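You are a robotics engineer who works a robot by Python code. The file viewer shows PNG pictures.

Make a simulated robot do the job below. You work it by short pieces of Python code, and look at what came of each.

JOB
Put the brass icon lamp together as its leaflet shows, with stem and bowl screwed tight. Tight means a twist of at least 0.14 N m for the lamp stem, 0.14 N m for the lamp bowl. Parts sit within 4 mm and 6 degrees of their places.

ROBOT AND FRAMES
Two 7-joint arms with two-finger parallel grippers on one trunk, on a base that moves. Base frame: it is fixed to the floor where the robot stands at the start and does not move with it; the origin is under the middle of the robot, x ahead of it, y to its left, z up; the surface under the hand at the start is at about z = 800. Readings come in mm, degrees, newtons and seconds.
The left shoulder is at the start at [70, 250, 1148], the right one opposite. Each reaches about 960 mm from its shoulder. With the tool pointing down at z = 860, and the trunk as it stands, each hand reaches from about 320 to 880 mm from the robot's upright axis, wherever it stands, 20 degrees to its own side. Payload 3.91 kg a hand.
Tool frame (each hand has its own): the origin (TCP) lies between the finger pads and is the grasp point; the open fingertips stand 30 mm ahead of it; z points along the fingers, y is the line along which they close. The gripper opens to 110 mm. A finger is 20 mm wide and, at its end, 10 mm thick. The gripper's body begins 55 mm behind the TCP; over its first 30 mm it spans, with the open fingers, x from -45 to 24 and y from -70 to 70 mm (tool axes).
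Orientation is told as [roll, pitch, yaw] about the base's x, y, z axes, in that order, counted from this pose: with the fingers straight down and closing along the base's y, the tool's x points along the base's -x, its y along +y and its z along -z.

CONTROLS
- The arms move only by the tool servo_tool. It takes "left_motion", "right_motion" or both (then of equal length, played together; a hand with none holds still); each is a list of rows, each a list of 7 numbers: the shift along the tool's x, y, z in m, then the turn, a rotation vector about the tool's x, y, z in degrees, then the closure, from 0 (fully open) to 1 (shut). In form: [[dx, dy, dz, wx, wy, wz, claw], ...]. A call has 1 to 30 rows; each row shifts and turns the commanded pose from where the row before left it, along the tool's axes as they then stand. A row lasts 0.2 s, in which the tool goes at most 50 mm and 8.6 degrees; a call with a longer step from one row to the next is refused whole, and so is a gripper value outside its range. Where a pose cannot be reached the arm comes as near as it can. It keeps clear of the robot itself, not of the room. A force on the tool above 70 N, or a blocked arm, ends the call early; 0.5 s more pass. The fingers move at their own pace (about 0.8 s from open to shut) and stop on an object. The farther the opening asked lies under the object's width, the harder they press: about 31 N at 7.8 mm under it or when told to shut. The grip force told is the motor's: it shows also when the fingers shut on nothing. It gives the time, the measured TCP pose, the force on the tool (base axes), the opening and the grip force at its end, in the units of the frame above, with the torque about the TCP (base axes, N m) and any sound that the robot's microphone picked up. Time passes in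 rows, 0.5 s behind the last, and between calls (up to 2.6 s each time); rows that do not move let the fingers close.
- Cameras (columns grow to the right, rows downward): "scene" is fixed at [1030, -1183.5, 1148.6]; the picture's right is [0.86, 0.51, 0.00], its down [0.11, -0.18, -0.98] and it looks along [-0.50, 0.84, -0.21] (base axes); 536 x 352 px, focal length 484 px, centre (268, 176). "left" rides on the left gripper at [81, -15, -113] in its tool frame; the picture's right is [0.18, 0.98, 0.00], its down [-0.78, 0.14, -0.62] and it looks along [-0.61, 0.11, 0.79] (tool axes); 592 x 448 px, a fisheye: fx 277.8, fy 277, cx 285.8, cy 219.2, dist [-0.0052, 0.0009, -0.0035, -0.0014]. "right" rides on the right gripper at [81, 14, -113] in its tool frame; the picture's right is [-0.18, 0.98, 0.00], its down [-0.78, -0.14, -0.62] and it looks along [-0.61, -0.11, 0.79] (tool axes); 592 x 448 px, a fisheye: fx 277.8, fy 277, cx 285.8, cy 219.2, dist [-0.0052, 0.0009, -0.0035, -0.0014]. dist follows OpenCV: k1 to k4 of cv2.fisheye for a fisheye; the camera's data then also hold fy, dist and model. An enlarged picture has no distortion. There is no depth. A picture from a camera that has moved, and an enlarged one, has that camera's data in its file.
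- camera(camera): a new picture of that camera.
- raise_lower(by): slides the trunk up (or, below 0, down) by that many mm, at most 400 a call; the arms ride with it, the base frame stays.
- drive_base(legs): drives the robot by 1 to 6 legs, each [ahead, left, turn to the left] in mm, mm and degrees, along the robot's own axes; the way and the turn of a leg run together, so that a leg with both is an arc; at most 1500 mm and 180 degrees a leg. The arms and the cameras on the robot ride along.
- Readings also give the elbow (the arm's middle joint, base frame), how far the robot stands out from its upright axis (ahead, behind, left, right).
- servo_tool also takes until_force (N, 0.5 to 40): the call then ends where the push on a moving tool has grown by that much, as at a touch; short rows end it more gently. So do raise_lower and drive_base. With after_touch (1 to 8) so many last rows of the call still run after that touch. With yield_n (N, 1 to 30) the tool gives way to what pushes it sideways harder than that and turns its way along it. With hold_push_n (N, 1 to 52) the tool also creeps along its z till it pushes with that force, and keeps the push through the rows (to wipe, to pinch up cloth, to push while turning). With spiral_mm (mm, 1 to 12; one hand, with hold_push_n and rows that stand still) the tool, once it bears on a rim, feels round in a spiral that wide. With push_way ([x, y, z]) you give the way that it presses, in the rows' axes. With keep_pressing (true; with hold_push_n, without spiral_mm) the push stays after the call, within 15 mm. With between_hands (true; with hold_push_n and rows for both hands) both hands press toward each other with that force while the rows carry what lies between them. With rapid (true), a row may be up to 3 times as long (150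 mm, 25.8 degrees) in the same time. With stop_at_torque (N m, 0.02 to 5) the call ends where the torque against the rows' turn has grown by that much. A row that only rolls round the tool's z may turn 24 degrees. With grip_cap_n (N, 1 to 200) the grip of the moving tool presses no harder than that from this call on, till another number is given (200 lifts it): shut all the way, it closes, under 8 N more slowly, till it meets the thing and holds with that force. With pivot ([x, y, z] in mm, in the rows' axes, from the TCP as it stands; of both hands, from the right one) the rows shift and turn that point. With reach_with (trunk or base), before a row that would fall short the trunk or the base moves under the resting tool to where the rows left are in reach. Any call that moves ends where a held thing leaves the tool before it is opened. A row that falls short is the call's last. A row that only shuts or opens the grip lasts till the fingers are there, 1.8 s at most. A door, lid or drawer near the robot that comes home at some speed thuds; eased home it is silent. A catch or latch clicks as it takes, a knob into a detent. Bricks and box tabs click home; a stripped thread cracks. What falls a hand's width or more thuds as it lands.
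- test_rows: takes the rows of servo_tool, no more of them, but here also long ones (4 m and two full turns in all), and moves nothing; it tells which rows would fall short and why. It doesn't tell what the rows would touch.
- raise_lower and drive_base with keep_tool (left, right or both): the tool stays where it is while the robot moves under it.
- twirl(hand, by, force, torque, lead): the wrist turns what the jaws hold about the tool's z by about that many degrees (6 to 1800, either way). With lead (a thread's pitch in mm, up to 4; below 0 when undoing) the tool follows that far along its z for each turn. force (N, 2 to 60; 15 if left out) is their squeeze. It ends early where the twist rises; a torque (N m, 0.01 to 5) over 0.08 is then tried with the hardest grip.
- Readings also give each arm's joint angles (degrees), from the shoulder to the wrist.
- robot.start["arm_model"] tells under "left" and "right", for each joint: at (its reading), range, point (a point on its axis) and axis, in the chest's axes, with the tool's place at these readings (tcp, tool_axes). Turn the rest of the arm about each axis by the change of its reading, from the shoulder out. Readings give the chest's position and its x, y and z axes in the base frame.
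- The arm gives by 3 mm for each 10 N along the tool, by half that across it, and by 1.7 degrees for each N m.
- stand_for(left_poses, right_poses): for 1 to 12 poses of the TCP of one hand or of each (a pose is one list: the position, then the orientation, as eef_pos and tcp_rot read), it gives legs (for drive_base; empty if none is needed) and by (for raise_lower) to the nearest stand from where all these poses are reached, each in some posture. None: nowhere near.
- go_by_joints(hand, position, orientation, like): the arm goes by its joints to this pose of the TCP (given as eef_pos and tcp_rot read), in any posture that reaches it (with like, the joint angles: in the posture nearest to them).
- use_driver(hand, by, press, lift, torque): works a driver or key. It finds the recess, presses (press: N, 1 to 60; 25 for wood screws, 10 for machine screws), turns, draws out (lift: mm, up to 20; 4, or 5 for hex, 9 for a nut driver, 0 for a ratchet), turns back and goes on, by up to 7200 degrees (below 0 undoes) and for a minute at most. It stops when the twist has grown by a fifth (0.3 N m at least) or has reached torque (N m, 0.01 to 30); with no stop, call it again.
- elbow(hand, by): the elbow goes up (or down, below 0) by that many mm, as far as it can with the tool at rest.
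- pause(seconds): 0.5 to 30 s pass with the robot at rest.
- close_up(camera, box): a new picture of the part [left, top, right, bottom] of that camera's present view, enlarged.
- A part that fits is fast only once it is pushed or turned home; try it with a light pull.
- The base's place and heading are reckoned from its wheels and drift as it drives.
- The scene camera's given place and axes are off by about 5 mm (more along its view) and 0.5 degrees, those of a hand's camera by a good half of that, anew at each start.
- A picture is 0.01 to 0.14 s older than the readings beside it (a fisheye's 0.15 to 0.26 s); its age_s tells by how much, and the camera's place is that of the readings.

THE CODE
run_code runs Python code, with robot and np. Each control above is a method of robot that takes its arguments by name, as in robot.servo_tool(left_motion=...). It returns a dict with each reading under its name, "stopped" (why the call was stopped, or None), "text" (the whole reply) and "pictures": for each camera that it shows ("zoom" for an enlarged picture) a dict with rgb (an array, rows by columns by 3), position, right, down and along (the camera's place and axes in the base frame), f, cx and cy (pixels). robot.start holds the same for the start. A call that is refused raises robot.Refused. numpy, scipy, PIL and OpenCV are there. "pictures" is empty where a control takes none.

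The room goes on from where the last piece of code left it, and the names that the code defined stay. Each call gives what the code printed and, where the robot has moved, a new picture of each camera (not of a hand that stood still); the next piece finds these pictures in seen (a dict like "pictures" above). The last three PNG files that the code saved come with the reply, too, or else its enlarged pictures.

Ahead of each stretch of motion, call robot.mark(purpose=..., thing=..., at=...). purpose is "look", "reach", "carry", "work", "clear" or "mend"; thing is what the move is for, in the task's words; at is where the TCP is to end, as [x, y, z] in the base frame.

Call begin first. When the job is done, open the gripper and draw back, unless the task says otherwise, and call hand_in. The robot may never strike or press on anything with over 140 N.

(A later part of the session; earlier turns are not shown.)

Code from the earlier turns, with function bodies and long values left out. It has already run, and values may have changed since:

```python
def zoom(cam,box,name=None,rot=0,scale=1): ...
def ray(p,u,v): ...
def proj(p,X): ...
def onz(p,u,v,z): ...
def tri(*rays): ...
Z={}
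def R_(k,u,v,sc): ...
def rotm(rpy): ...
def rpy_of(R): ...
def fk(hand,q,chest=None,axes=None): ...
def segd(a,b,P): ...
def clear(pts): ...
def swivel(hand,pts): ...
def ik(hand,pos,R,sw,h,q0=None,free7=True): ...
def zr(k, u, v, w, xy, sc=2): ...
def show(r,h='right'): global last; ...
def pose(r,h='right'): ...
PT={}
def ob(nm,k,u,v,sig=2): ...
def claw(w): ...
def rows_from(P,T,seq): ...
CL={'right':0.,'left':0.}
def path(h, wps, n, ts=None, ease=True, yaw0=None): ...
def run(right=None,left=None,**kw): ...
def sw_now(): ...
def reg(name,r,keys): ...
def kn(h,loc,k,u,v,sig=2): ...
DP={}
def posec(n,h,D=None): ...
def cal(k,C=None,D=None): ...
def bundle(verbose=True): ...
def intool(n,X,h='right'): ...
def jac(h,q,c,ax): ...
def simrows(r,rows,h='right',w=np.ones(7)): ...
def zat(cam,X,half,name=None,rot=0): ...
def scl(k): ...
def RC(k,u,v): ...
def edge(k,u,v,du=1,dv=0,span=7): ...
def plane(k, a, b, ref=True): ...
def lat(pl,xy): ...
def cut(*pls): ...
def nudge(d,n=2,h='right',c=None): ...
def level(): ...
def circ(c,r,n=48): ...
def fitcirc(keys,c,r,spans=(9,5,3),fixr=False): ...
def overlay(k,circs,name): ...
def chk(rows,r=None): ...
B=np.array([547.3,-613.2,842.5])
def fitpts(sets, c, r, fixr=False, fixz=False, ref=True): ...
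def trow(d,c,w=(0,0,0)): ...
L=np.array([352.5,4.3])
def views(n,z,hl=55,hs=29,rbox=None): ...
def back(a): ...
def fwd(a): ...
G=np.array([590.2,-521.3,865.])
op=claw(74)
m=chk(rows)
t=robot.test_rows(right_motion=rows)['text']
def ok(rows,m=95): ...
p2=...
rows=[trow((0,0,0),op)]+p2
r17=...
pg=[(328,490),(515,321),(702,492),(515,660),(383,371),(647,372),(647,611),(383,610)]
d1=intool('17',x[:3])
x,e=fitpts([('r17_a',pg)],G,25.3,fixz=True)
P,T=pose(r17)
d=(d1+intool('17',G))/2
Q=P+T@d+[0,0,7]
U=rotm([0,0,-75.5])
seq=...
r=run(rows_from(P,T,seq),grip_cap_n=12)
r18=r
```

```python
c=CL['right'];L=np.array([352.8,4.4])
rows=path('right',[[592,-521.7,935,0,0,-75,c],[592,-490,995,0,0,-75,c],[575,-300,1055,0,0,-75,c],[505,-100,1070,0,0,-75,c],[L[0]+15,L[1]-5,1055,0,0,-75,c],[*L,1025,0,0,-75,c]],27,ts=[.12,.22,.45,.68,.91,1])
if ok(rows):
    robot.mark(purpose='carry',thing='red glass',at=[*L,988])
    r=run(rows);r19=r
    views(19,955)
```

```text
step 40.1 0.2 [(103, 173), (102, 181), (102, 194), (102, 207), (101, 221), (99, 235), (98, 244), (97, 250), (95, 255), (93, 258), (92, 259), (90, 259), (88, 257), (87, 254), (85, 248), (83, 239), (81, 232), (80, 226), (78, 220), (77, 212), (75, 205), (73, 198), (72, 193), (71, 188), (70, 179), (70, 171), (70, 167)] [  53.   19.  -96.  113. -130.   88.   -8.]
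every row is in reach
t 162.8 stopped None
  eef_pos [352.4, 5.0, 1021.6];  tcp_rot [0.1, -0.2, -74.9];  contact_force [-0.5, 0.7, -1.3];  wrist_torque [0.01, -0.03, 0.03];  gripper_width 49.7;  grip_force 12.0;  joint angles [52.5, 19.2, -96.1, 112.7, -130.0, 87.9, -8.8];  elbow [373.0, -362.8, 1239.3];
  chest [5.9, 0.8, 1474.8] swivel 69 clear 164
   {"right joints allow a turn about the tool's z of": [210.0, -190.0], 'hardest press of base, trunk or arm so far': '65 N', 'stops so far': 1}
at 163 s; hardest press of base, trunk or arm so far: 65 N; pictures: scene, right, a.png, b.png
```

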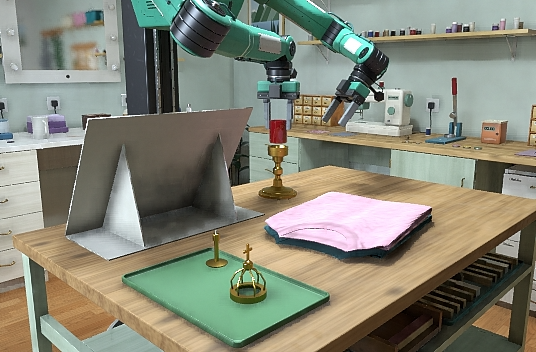

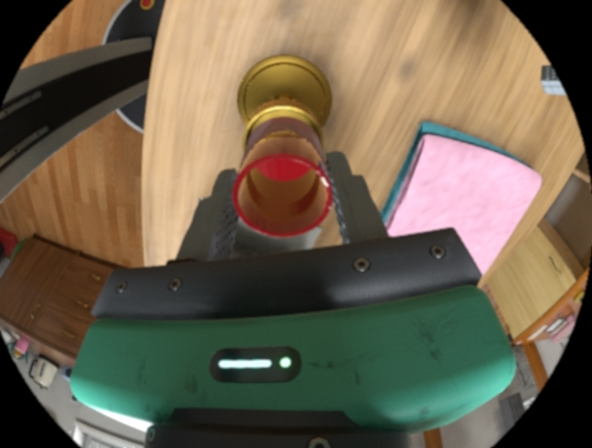

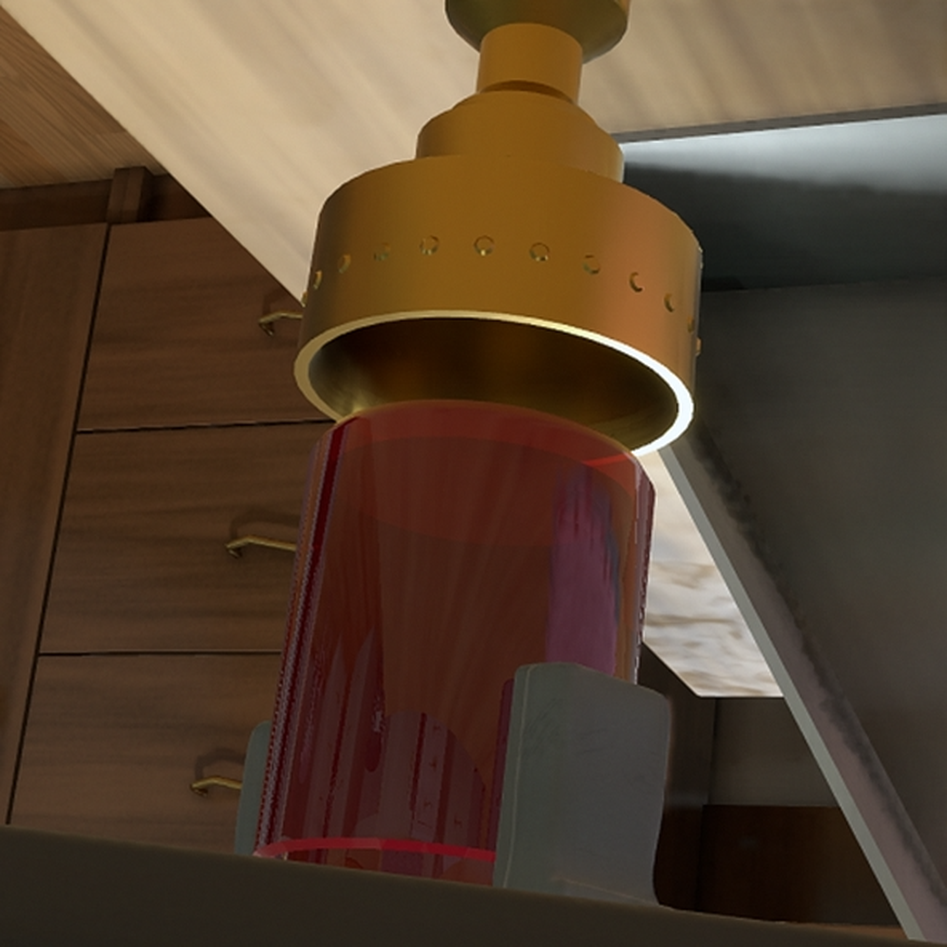

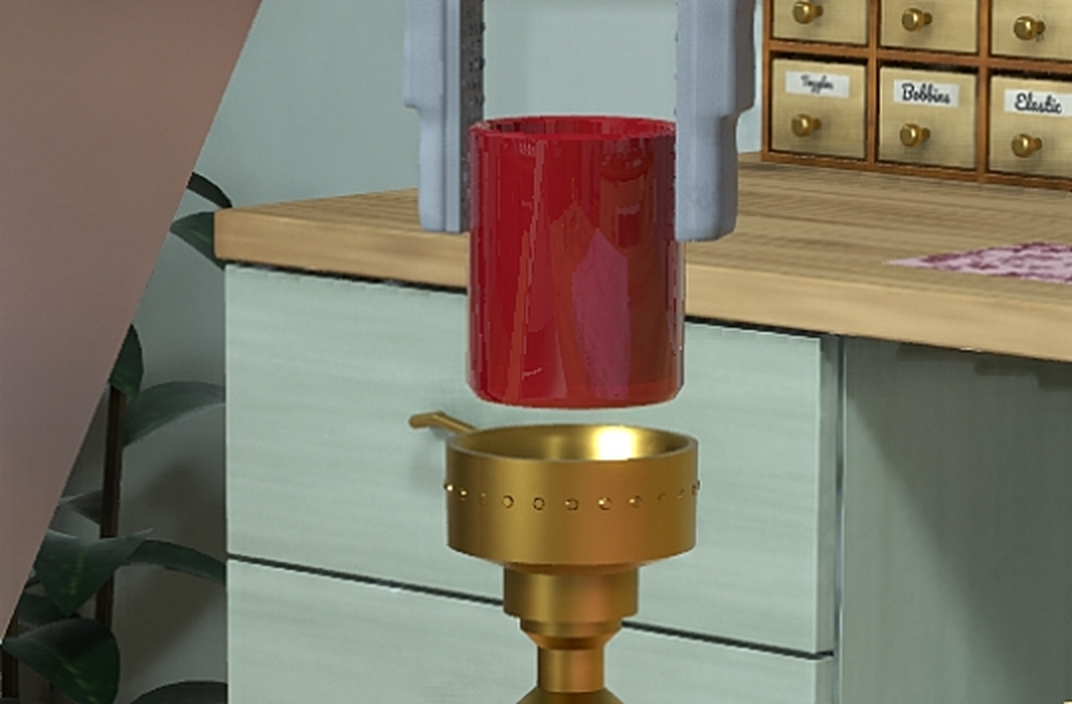

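```python
a=cut(plane('s19_a',(447,465),(698,465)),plane('l19_a',(299,335),(696,380)));print('bowl',a)
b=cut(plane('s19_a',(468,365),(684,365)),plane('l19_a',(306,495),(650,530)));print('glass',b)
d=a[0]-b[0];print(d)
assert np.linalg.norm(d)<4
robot.mark(purpose='carry',thing='red glass',at=[*L,988])
r=run(nudge([d[0],d[1],-8],2)+nudge([0,0,-16],4)+nudge([0,0,-18],9),until_force=4);r20=r
views(20,945)
```

```text
bowl (array([353.28,   3.98]), [(0.0, 59.0), (-0.0, 59.0)])
glass (array([353.97,   4.85]), [(-0.0, 49.9), (-0.0, 49.9)])
[-0.69 -0.87]
t 166.0 stopped stopped in row 14 (right hand): the force on the tool changed by as much as was asked; the commanded pose now lies on the row's line, as far along as the tool got
  eef_pos [351.1, 3.4, 988.7];  tcp_rot [0.1, 0.1, -74.9];  contact_force [1.4, 2.3, -1.1];  wrist_torque [0.17, -0.03, -0.05];  gripper_width 49.7;  grip_force 12.2;  joint angles [50.5, 19.5, -97.8, 109.7, -132.7, 84.3, -10.1];  elbow [364.1, -365.7, 1228.1];
  chest [6.1, 1.3, 1474.8] swivel 69 clear 143
   {"right joints allow a turn about the tool's z of": [210.0, -190.0], 'hardest press of base, trunk or arm so far': '65 N', 'stops so far': 1, 'stopped in row 14 (right hand)': "the force on the tool changed by as much as was asked; the commanded pose now lies on the row's line, as far along as the tool got"}
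at 166 s; hardest press of base, trunk or arm so far: 65 N; pictures: scene, right, a.png, b.png
```

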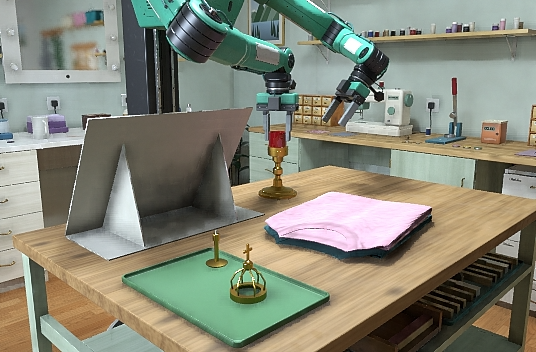

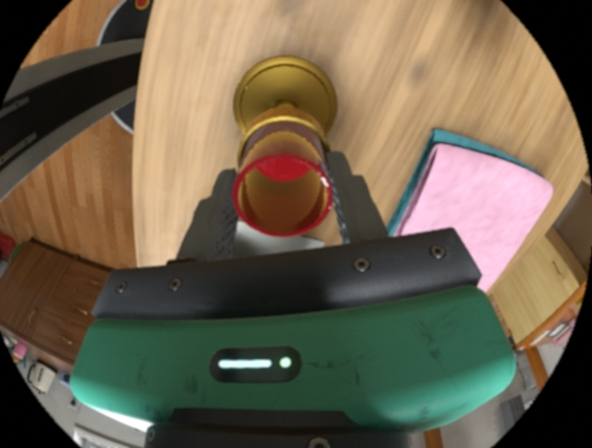

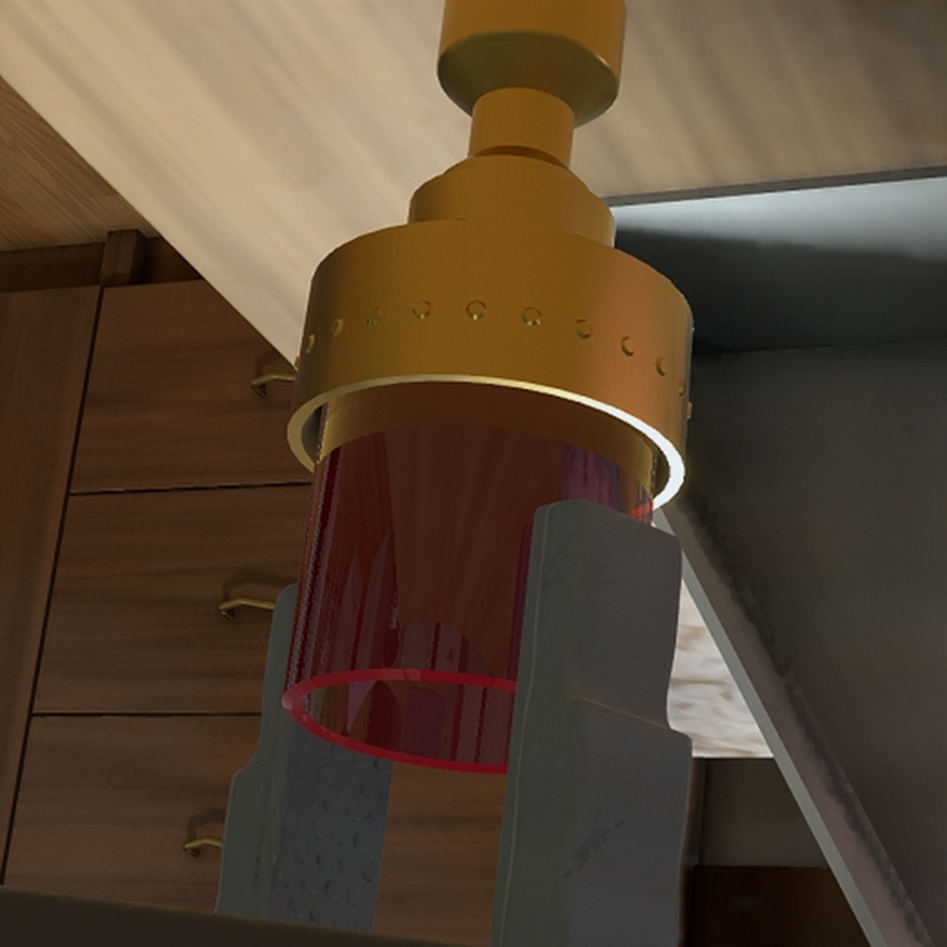

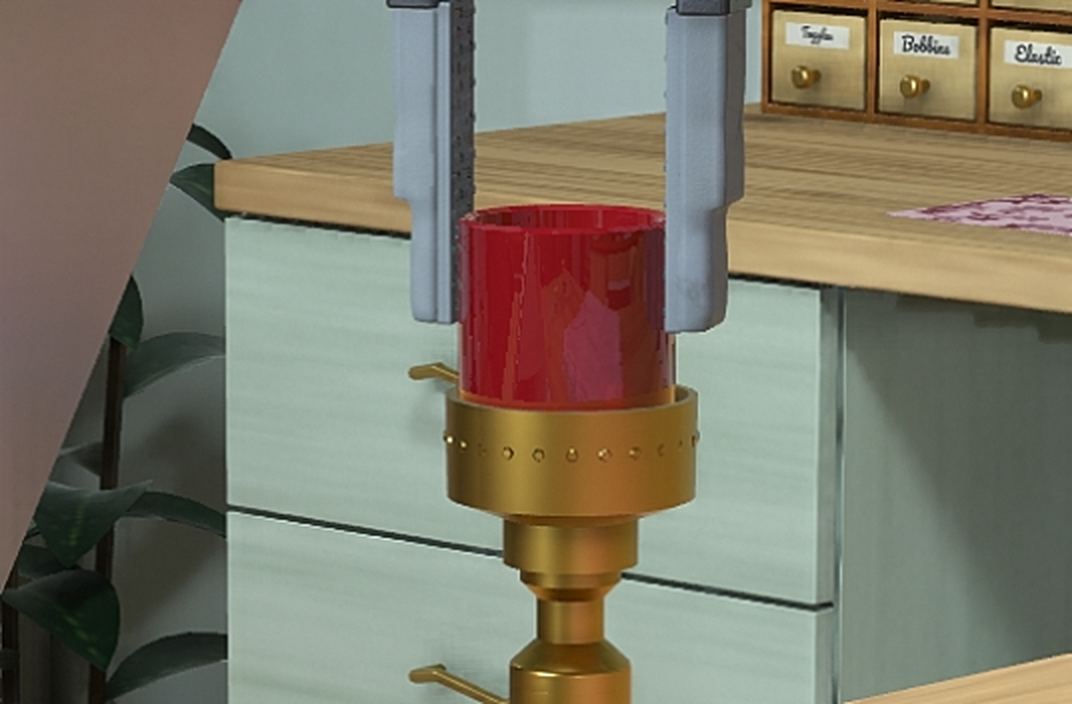

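```python
x,e=fitpts([('r3_b',[(508,520),(520,585),(560,640),(620,678),(700,698),(760,700),(520,450)])],[547.5,-613,820],26,ref=False);print('floor free',x,e)
xr,e=fitpts([('r3_b',[(242,445),(400,322),(801,680),(650,805),(300,610),(650,425),(450,743),(290,356),(750,780)])],B,29.9,fixr=True);print('rim',xr,e)
fl=[RC('r3_b',*a) for a in [(508,520),(520,585),(560,640),(620,678),(700,698),(760,700),(520,450)]]
for dz in (18,20,22,24): print(dz,[round(float(np.linalg.norm((o+d*(xr[2]-dz-o[2])/d[2])[:2]-xr[:2])),1) for o,d in fl])
xg,e=fitpts([('r18_a',[(182,455),(460,227),(738,462),(460,691),(263,294),(657,296),(657,626),(263,620)])],G,25.2,fixr=True);print('glass rim',xg,e,intool('18',xg[:3]))
fl=[RC('r18_a',*a) for a in [(315,303),(380,362),(470,383),(560,361),(620,308)]]
for dz in (56,58,59,60): print(dz,[round(float(np.linalg.norm((o+d*(xg[2]-dz-o[2])/d[2])[:2]-xg[:2])),1) for o,d in fl])
ob('wick','r18_b',309,842);ob('wick','r11_b',392,885);ob('wick','s18_a',239,155)
ob('whead','r18_b',349,798);ob('whead','s18_a',240,199)
bundle(False);print(PT['wick'],PT['whead'],intool('18',PT['whead']))
print(fitpts([('r18_b',[(367,515),(520,376),(747,600),(600,743),(410,413),(680,462),(705,705),(400,617)])],[519.3,-510,804],20.3))
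```

```text
floor free [ 651.18 -558.89  963.74    0.41] 0.012286418455976236
rim [ 547.73 -614.9   842.22   29.9 ] 0.06409764071154407
18 [14.9, 18.3, 20.9, 21.8, 22.4, 24.4, 15.0]
20 [16.5, 20.3, 22.8, 23.5, 23.5, 24.9, 15.5]
22 [18.1, 22.2, 24.8, 25.2, 24.7, 25.5, 16.2]
24 [19.7, 24.1, 26.7, 26.9, 25.9, 26.2, 17.1]
glass rim [ 592.19 -523.29  864.88   25.2 ] 0.1007844284286294 [-1.61 -0.23  7.01]
56 [21.3, 21.4, 21.5, 21.8, 22.1]
58 [22.0, 22.5, 22.6, 22.9, 22.8]
59 [22.3, 23.0, 23.2, 23.4, 23.1]
60 [22.7, 23.5, 23.8, 23.9, 23.5]
rms 0.7327385104776495 [(('right', (-9.65, -23.4, 30), 'l9_a'), array([1.9, 2.4]))]
[ 519.96 -510.16  868.37] [ 519.86 -510.21  860.73] [ 27.91 -66.92  10.8 ]
(array([ 563.57, -467.85,  918.75,    7.22]), np.float64(0.034338072380021525))
at 166 s; hardest press of base, trunk or arm so far: 65 N; pictures: none, as the robot has not moved
```

```python
a=cut(plane('s20_a',(447,415),(698,415)),plane('l20_a',(291,400),(687,445)))
b=cut(plane('s20_a',(458,350),(674,350)),plane('l20_a',(308,510),(652,515)));d=a[0]-b[0];print(a,b,d)
if np.linalg.norm(d)>1.6 or abs(b[1][1][1]-50)>.6: d=np.array([.6,.9])
robot.mark(purpose='carry',thing='red glass',at=[*L,987])
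r=run(nudge([d[0],d[1],-.5],1)+nudge([0,0,-1.5],2)+nudge([0,0,0],2));r21=r
views(21,945)
```

```text
(array([353.49,   3.92]), [(0.0, 59.0), (-0.0, 58.9)]) (array([352.73,   2.57]), [(-0.0, 50.9), (0.0, 50.8)]) [0.76 1.35]
t 167.1 stopped None
  eef_pos [350.3, 4.8, 985.5];  tcp_rot [0.0, -0.2, -74.9];  contact_force [1.5, 0.8, 0.7];  wrist_torque [0.07, -0.1, -0.02];  gripper_width 49.7;  grip_force 11.8;  joint angles [50.3, 19.3, -98.0, 109.2, -132.9, 84.3, -10.1];  elbow [365.2, -364.9, 1228.6];
  chest [6.1, 1.0, 1474.9] swivel 69 clear 141
   {'left_mean force': [0.0, -0.05, 0.0], 'right_mean force': [1.72, 1.02, -0.05], "right joints allow a turn about the tool's z of": [210.0, -190.0], 'hardest press of base, trunk or arm so far': '65 N', 'stops so far': 1}
at 167 s; hardest press of base, trunk or arm so far: 65 N; pictures: scene, a.png, b.png
```

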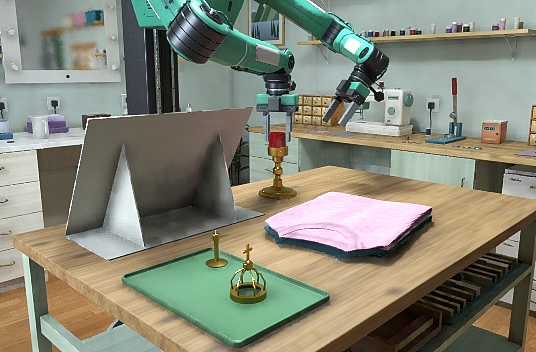

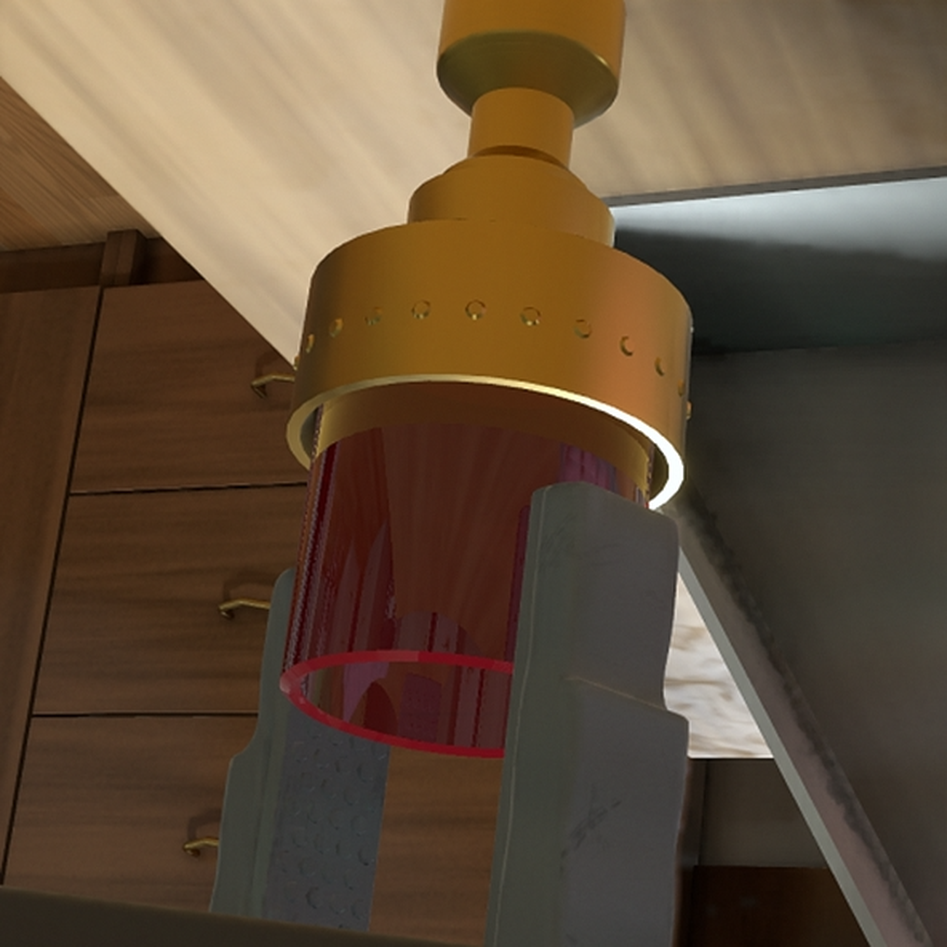

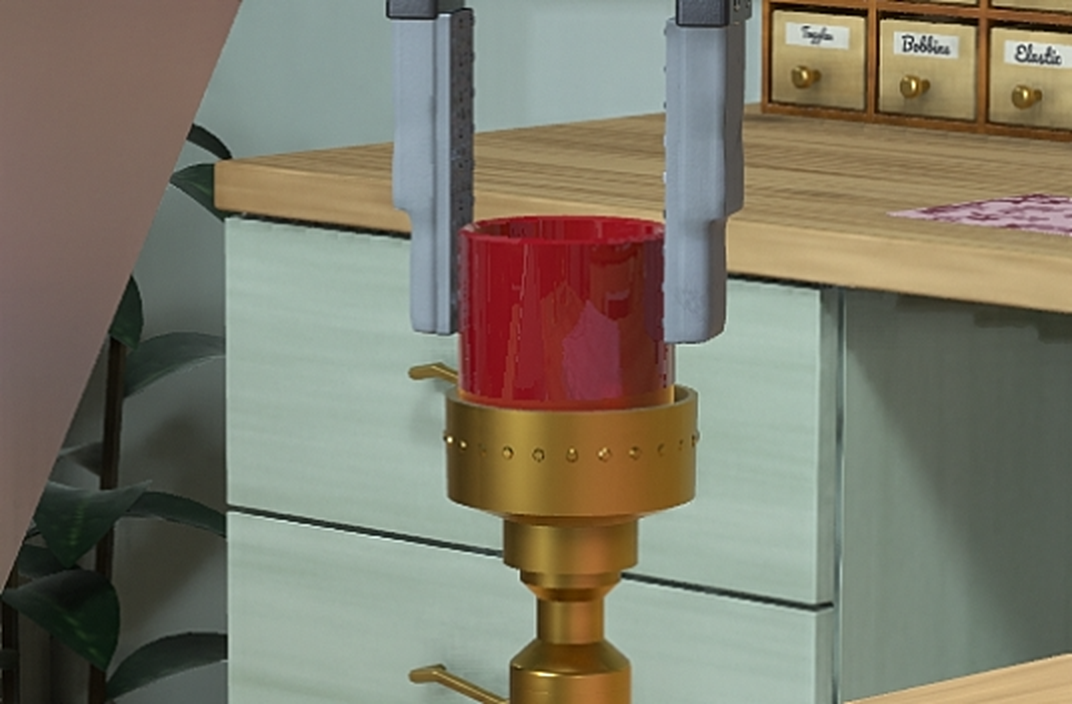

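```python
Wk=np.array([519.8,-510.2,860.7]);c=CL['right'];op=claw(66)
first=nudge([.7,.4,-.7],1)+nudge([0,0,0],1,c=op)
CL['right']=op
rows=first+path('right',[[351,4.6,1035,0,0,-75,op],[380,-8,1070,0,0,-75,claw(60)],[510,-110,1060,0,0,-75,claw(45)],[555,-300,1020,0,0,-75,claw(34)],[Wk[0]+3,Wk[1]+18,955,0,0,-75,claw(32)],[Wk[0],Wk[1],910,0,0,-75,claw(32)]],24,ts=[.1,.2,.43,.66,.9,1])
if ok(rows):
    robot.mark(purpose='reach',thing='wick holder',at=[Wk[0],Wk[1],880])
    r=run(rows);r22=r
    Z['s22_a']=zat('scene',Wk+[0,0,0],30,'a.png');Z['r22_a']=zoom('right',[225,105,345,225],'b.png',0,1.6)
    Z['s22_b']=zat('scene',np.r_[L,945],29,'c.png');Z['l22_b']=zat('left',np.r_[L,945],55)
    reg('22',r22,['s22_a','r22_a','s22_b','l22_b'])
else: CL['right']=c
```

```text
step 45.8 0.1 [(69, 141), (69, 141), (69, 146), (69, 158), (69, 171), (70, 186), (71, 198), (73, 202), (74, 205), (76, 209), (78, 213), (80, 218), (81, 221), (83, 223), (85, 227), (88, 230), (90, 229), (92, 226), (95, 221), (98, 215), (101, 207), (104, 198), (105, 189), (107, 177), (108, 168), (108, 163)] [  49.   59.  -88.   74. -102.   52.  -87.]
every row is in reach
t 173.6 stopped None
  eef_pos [522.4, -512.0, 911.1];  tcp_rot [0.1, 0.1, -74.9];  contact_force [-0.1, -0.3, 0.6];  wrist_torque [-0.05, 0.0, -0.01];  gripper_width 33.8;  grip_force 0.0;  joint angles [48.6, 59.6, -87.6, 74.2, -102.8, 52.2, -86.5];  elbow [235.4, -584.6, 1334.0];
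  chest [5.5, -0.7, 1476.1] swivel 108 clear 164
   {"right joints allow a turn about the tool's z of": [260.0, -80.0], 'hardest press of base, trunk or arm so far': '65 N', 'stops so far': 1}
at 174 s; hardest press of base, trunk or arm so far: 65 N; pictures: scene, right, a.png, b.png, c.png
```

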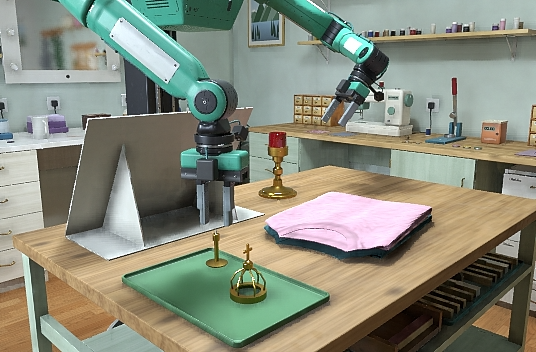

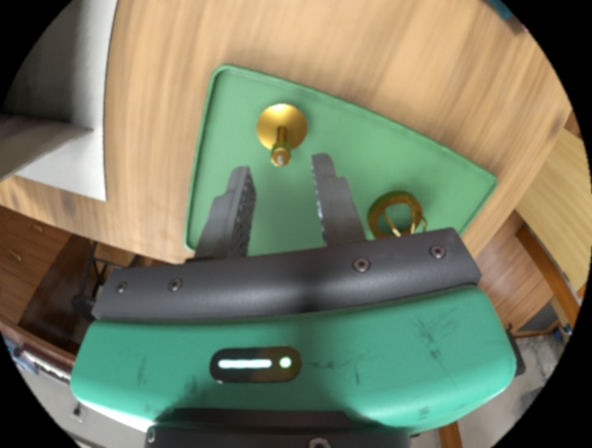

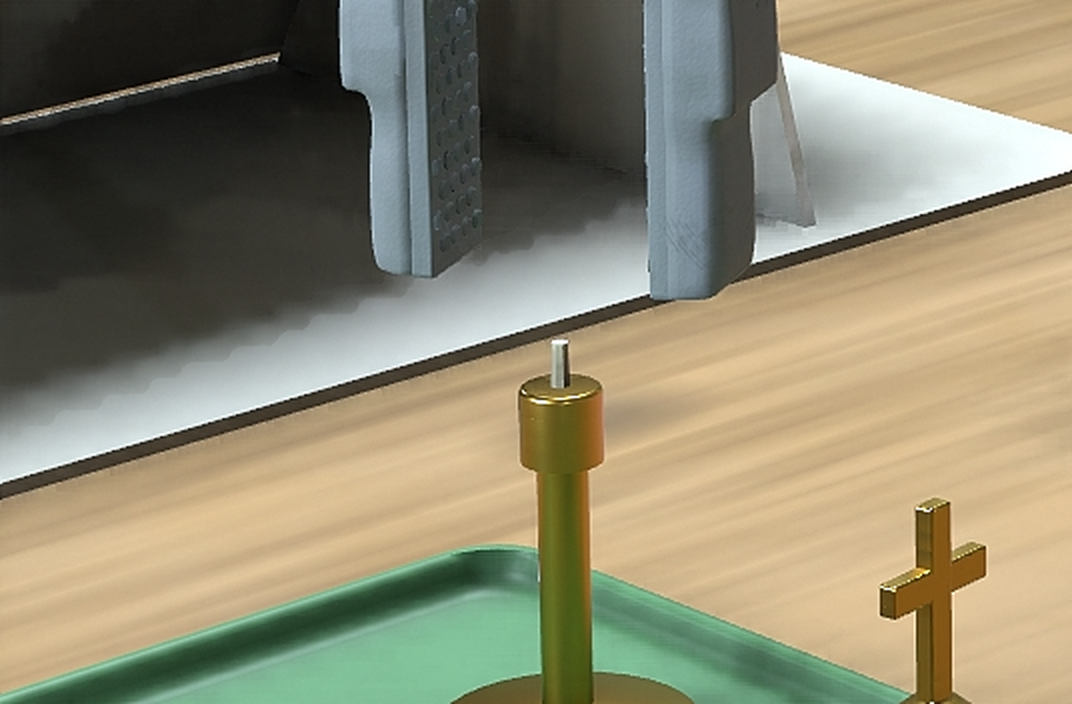

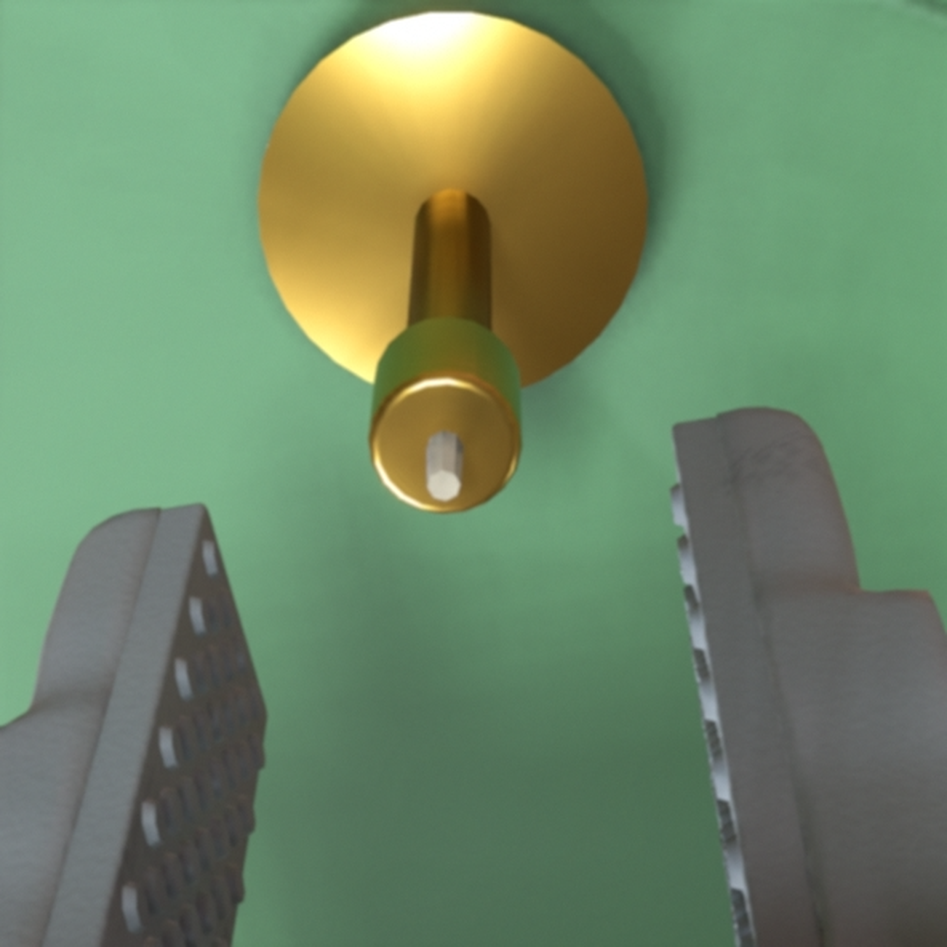

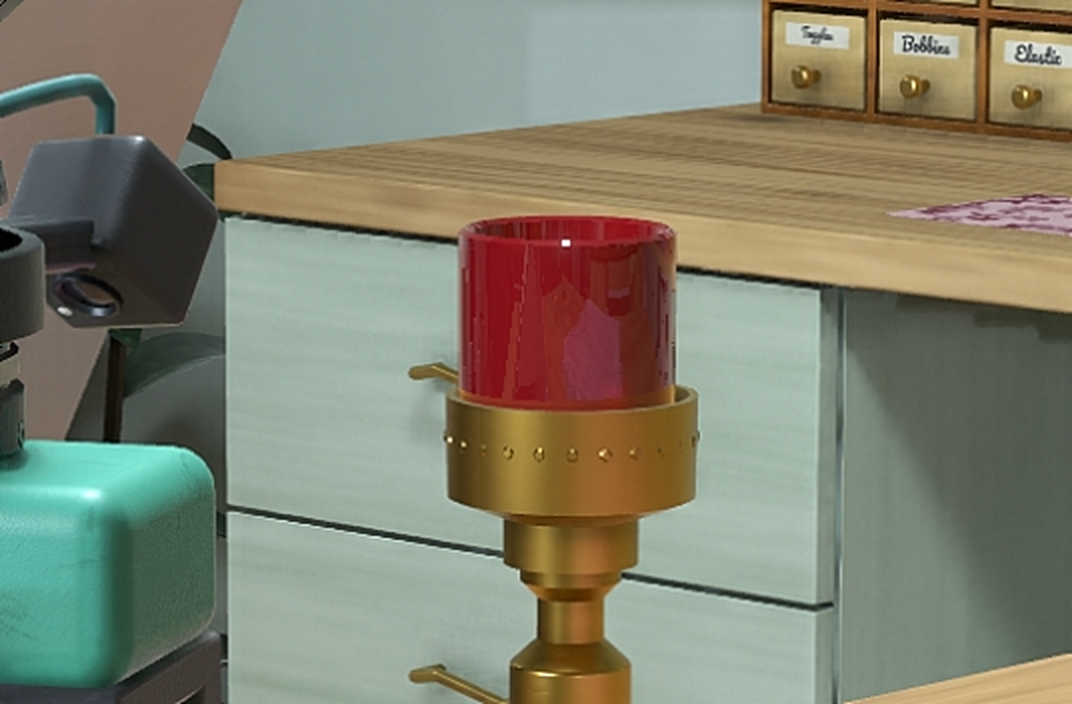

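```python
w=33.8/2+.5
kn('right',(-9.65,-w,30),'s22_a',433,277);kn('right',(-9.65,w,30),'s22_a',651,298)
kn('right',(9.65,-w,30),'r22_a',204,503);kn('right',(-9.65,-w,30),'r22_a',268,715);kn('right',(9.65,w,30),'r22_a',671,425)
ob('wick','r22_a',443,486);ob('wick','s22_a',560,342);ob('whead','r22_a',446,446);ob('whead','s22_a',561,387)
bundle(False)
d=intool('22',PT['whead']);print(d,intool('22',PT['wick']),DP[('22','right')])
assert np.linalg.norm(d[:2])<5
dz=d[2]-19.7
robot.mark(purpose='reach',thing='wick holder',at=[Wk[0],Wk[1],880])
r=run([trow((d[0]/2,d[1]/2,.15*dz),claw(32)),trow((d[0]/2,d[1]/2,.35*dz),claw(29)),trow((0,0,.35*dz),claw(26)),trow((0,0,.15*dz),claw(23)),trow((0,0,0),claw(19)),trow((0,0,0),claw(3))],grip_cap_n=12);r23=r
Z['s23_a']=zat('scene',Wk+[0,0,-20],30,'a.png');Z['r23_a']=zoom('right',[225,105,345,225],'b.png',0,1.6)
reg('23',r23,['s23_a','r23_a'])
```

```text
rms 0.7575764762833933 [(('right', (-9.65, -23.4, 30), 'l9_a'), array([1.9, 2.4])), (('right', (-9.65, 17.4, 30), 's22_a'), array([-2.4, -0.5]))]
[ 1.64 -1.13 49.91] [ 1.66 -1.19 42.45] [-0.54  0.29 -0.18 -0.    0.04  0.02]
t 175.9 stopped None
  eef_pos [519.3, -510.4, 879.6];  tcp_rot [-0.1, 0.0, -74.9];  contact_force [-1.2, -0.4, 0.6];  wrist_torque [-0.01, 0.07, 0.0];  gripper_width 11.9;  grip_force 9.7;  joint angles [46.5, 56.5, -87.8, 69.4, -102.5, 49.8, -88.1];  elbow [243.9, -570.3, 1313.7];
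  chest [5.3, -0.6, 1476.2] swivel 108 clear 145
   {'left_mean force': [0.06, -0.02, -0.23], 'right_mean force': [0.3, -0.1, 0.06], "right joints allow a turn about the tool's z of": [260.0, -80.0], 'hardest press of base, trunk or arm so far': '65 N', 'stops so far': 1}
at 176 s; hardest press of base, trunk or arm so far: 65 N; pictures: scene, right, a.png, b.png
```

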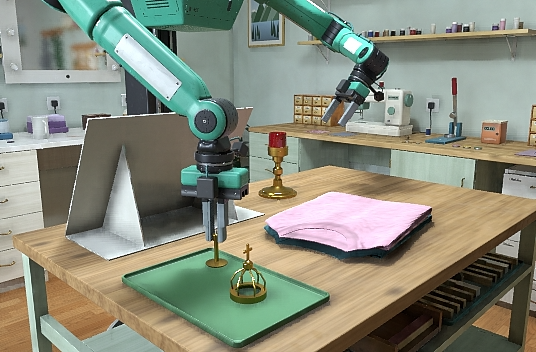

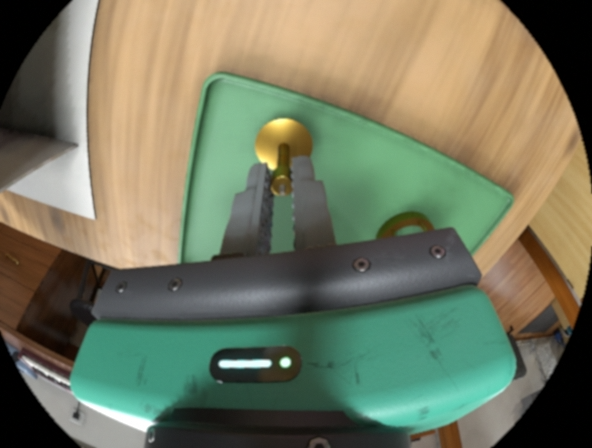

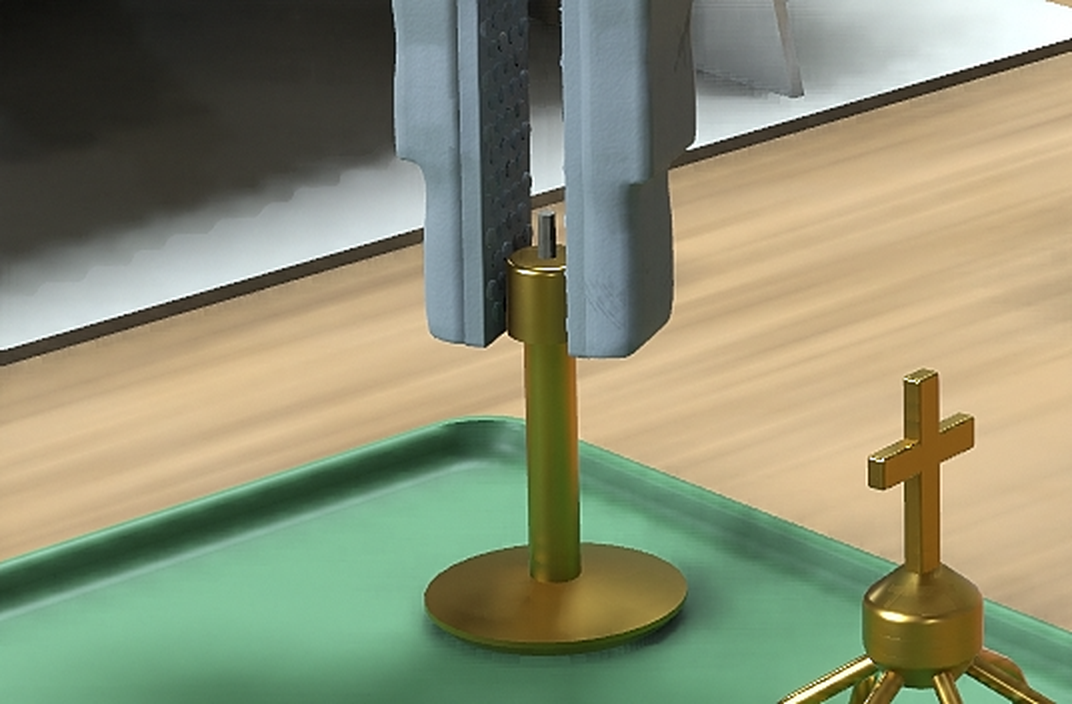

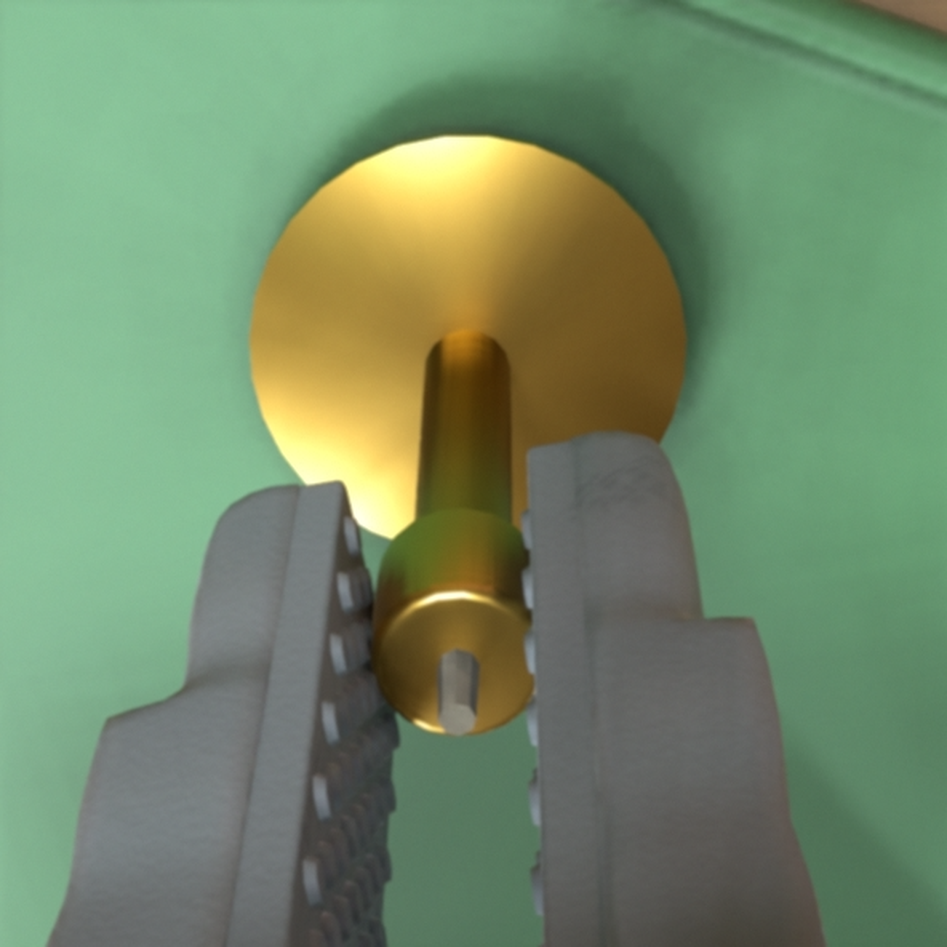

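```python
c=CL['right'];L=np.array([352.6,3.8])
rows=path('right',[[520,-510,930,0,0,-75,c],[530,-470,995,0,0,-75,c],[550,-300,1075,0,0,-75,c],[490,-105,1110,0,0,-75,c],[L[0]+15,L[1]-6,1098,0,0,-75,c],[*L,1071,0,0,-75,c]],25,ts=[.1,.22,.45,.68,.91,1])
if ok(rows):
    robot.mark(purpose='carry',thing='wick holder',at=[*L,999])
    r=run(rows);r24=r
    views(24,975,rbox=[225,75,345,195])
```

```text
step 42.7 0.1 [(108, 150), (108, 159), (107, 172), (106, 186), (104, 202), (102, 216), (100, 228), (97, 239), (95, 248), (92, 256), (90, 262), (88, 265), (86, 266), (84, 264), (82, 261), (80, 257), (79, 252), (77, 246), (76, 239), (74, 232), (72, 225), (71, 218), (70, 209), (70, 201), (70, 198)] [  56.   19.  -94.  118. -125.   92.   -6.]
every row is in reach
t 182.0 stopped None
  eef_pos [352.1, 4.4, 1071.4];  tcp_rot [-0.1, -0.1, -74.9];  contact_force [0.1, 0.3, -0.3];  wrist_torque [0.0, 0.02, 0.0];  gripper_width 11.9;  grip_force 10.2;  joint angles [57.0, 19.5, -94.0, 118.1, -124.6, 91.8, -6.0];  elbow [390.1, -364.3, 1266.5];
  chest [6.1, 0.5, 1473.5] swivel 71 clear 200
   {"right joints allow a turn about the tool's z of": [200.0, -180.0], 'hardest press of base, trunk or arm so far': '65 N', 'stops so far': 1}
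at 182 s; hardest press of base, trunk or arm so far: 65 N; pictures: scene, right, a.png, b.png, c.png
```

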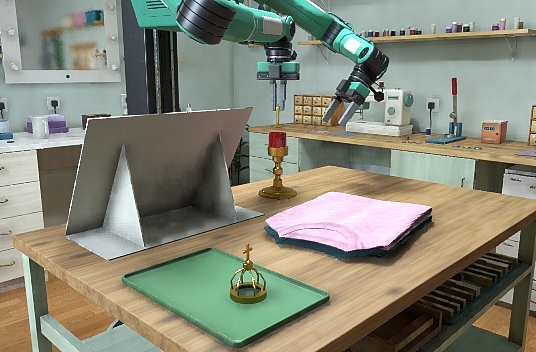

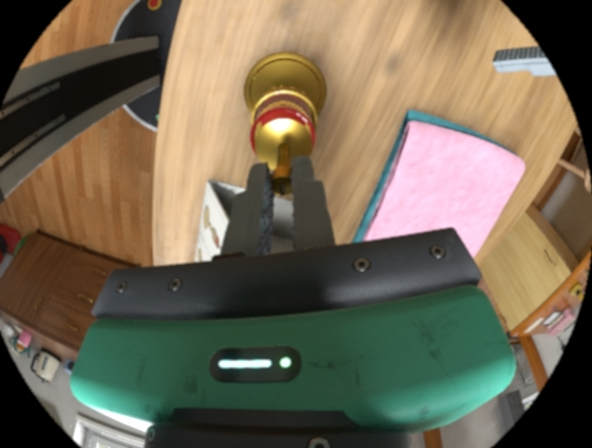

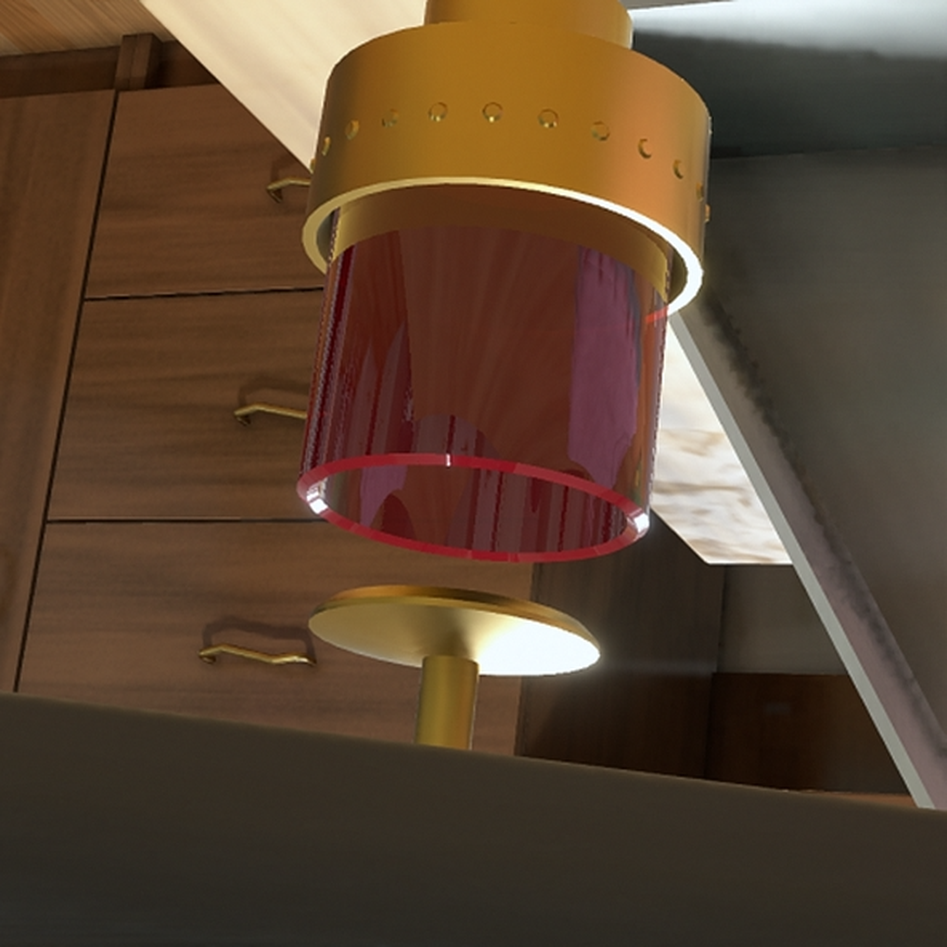

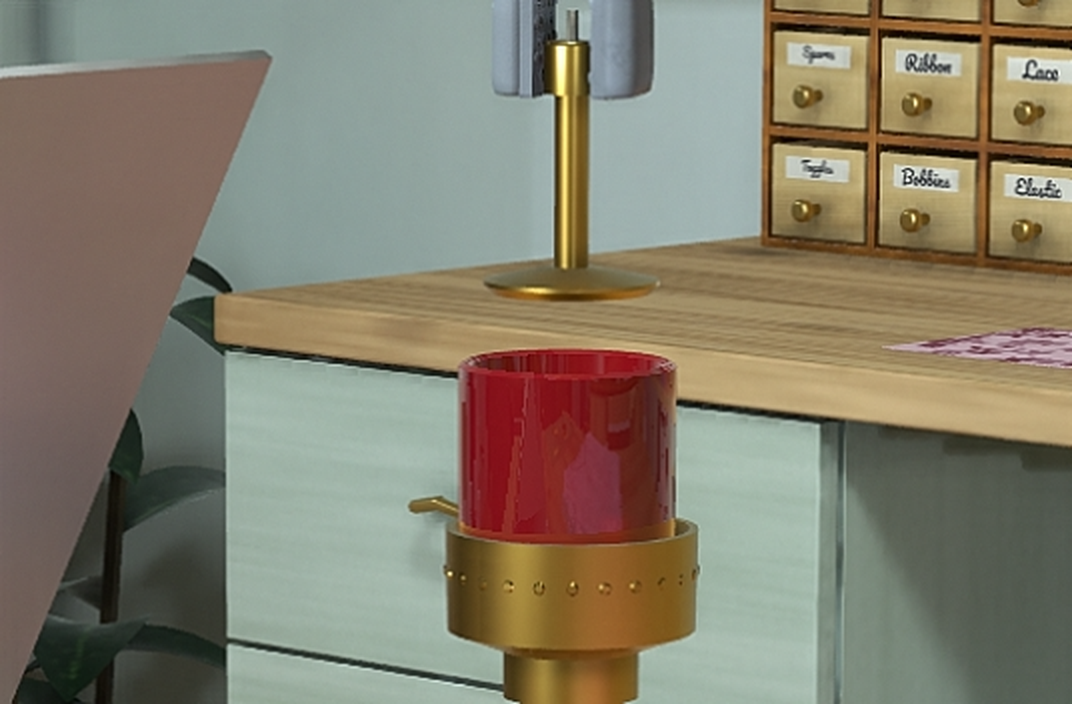

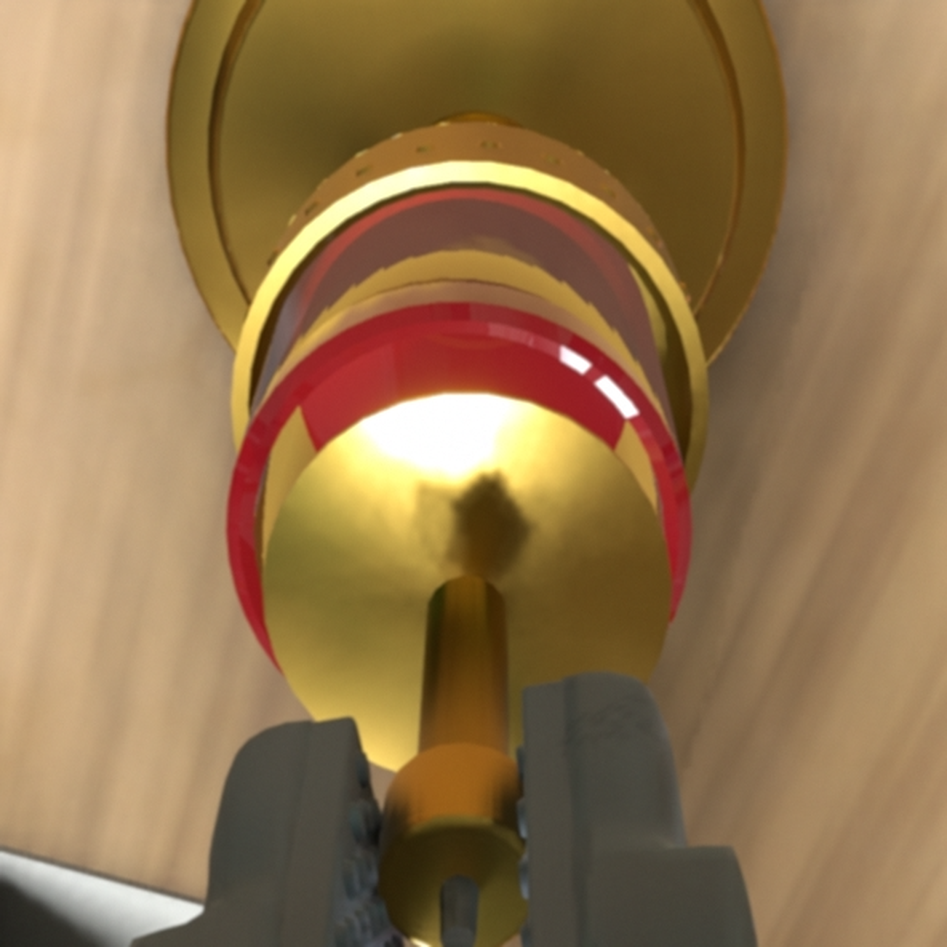

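```python
a=cut(plane('s24_a',(458,390),(678,390)),plane('l24_a',(303,455),(653,495)));print('glass',a)
b=cut(plane('s24_a',(555,230),(589,230)),plane('l24_a',(420,690),(477,696)));print('wick',b)
bw_=cut(plane('s24_a',(447,550),(698,550)),plane('l24_a',(307,200),(706,245)));print('bowl',bw_)
GL=a[0];d=(a[0]-b[0])*.6;print(a[0]-b[0],level())
assert np.linalg.norm(a[0]-b[0])<2
robot.mark(purpose='carry',thing='wick holder',at=[*L,998])
r=run(nudge([d[0],d[1],-10],2)+nudge([0,0,-45],9),until_force=3);r25=r
views(25,975,rbox=[225,100,345,220])
```

```text
glass (array([351.57,   4.87]), [(-0.0, 51.2), (0.0, 49.4)])
wick (array([351.44,   6.11]), [(0.0, 7.8), (-0.0, 7.7)])
bowl (array([352.38,   6.1 ]), [(-0.0, 59.0), (0.0, 58.5)])
[ 0.13 -1.24] [-0.09999997461521117, 0.09999997461521117, 0.0]
t 184.7 stopped None
  eef_pos [352.4, 4.7, 1016.5];  tcp_rot [-0.1, -0.1, -74.9];  contact_force [0.3, -0.7, -0.1];  wrist_torque [-0.03, 0.01, -0.01];  gripper_width 11.9;  grip_force 10.0;  joint angles [53.4, 19.4, -97.5, 112.6, -129.7, 86.5, -8.3];  elbow [374.6, -361.6, 1244.7];
  chest [6.1, 0.7, 1473.5] swivel 71 clear 162
   {"right joints allow a turn about the tool's z of": [210.0, -190.0], 'hardest press of base, trunk or arm so far': '65 N', 'stops so far': 1}
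at 185 s; hardest press of base, trunk or arm so far: 65 N; pictures: scene, right, a.png, b.png, c.png
```

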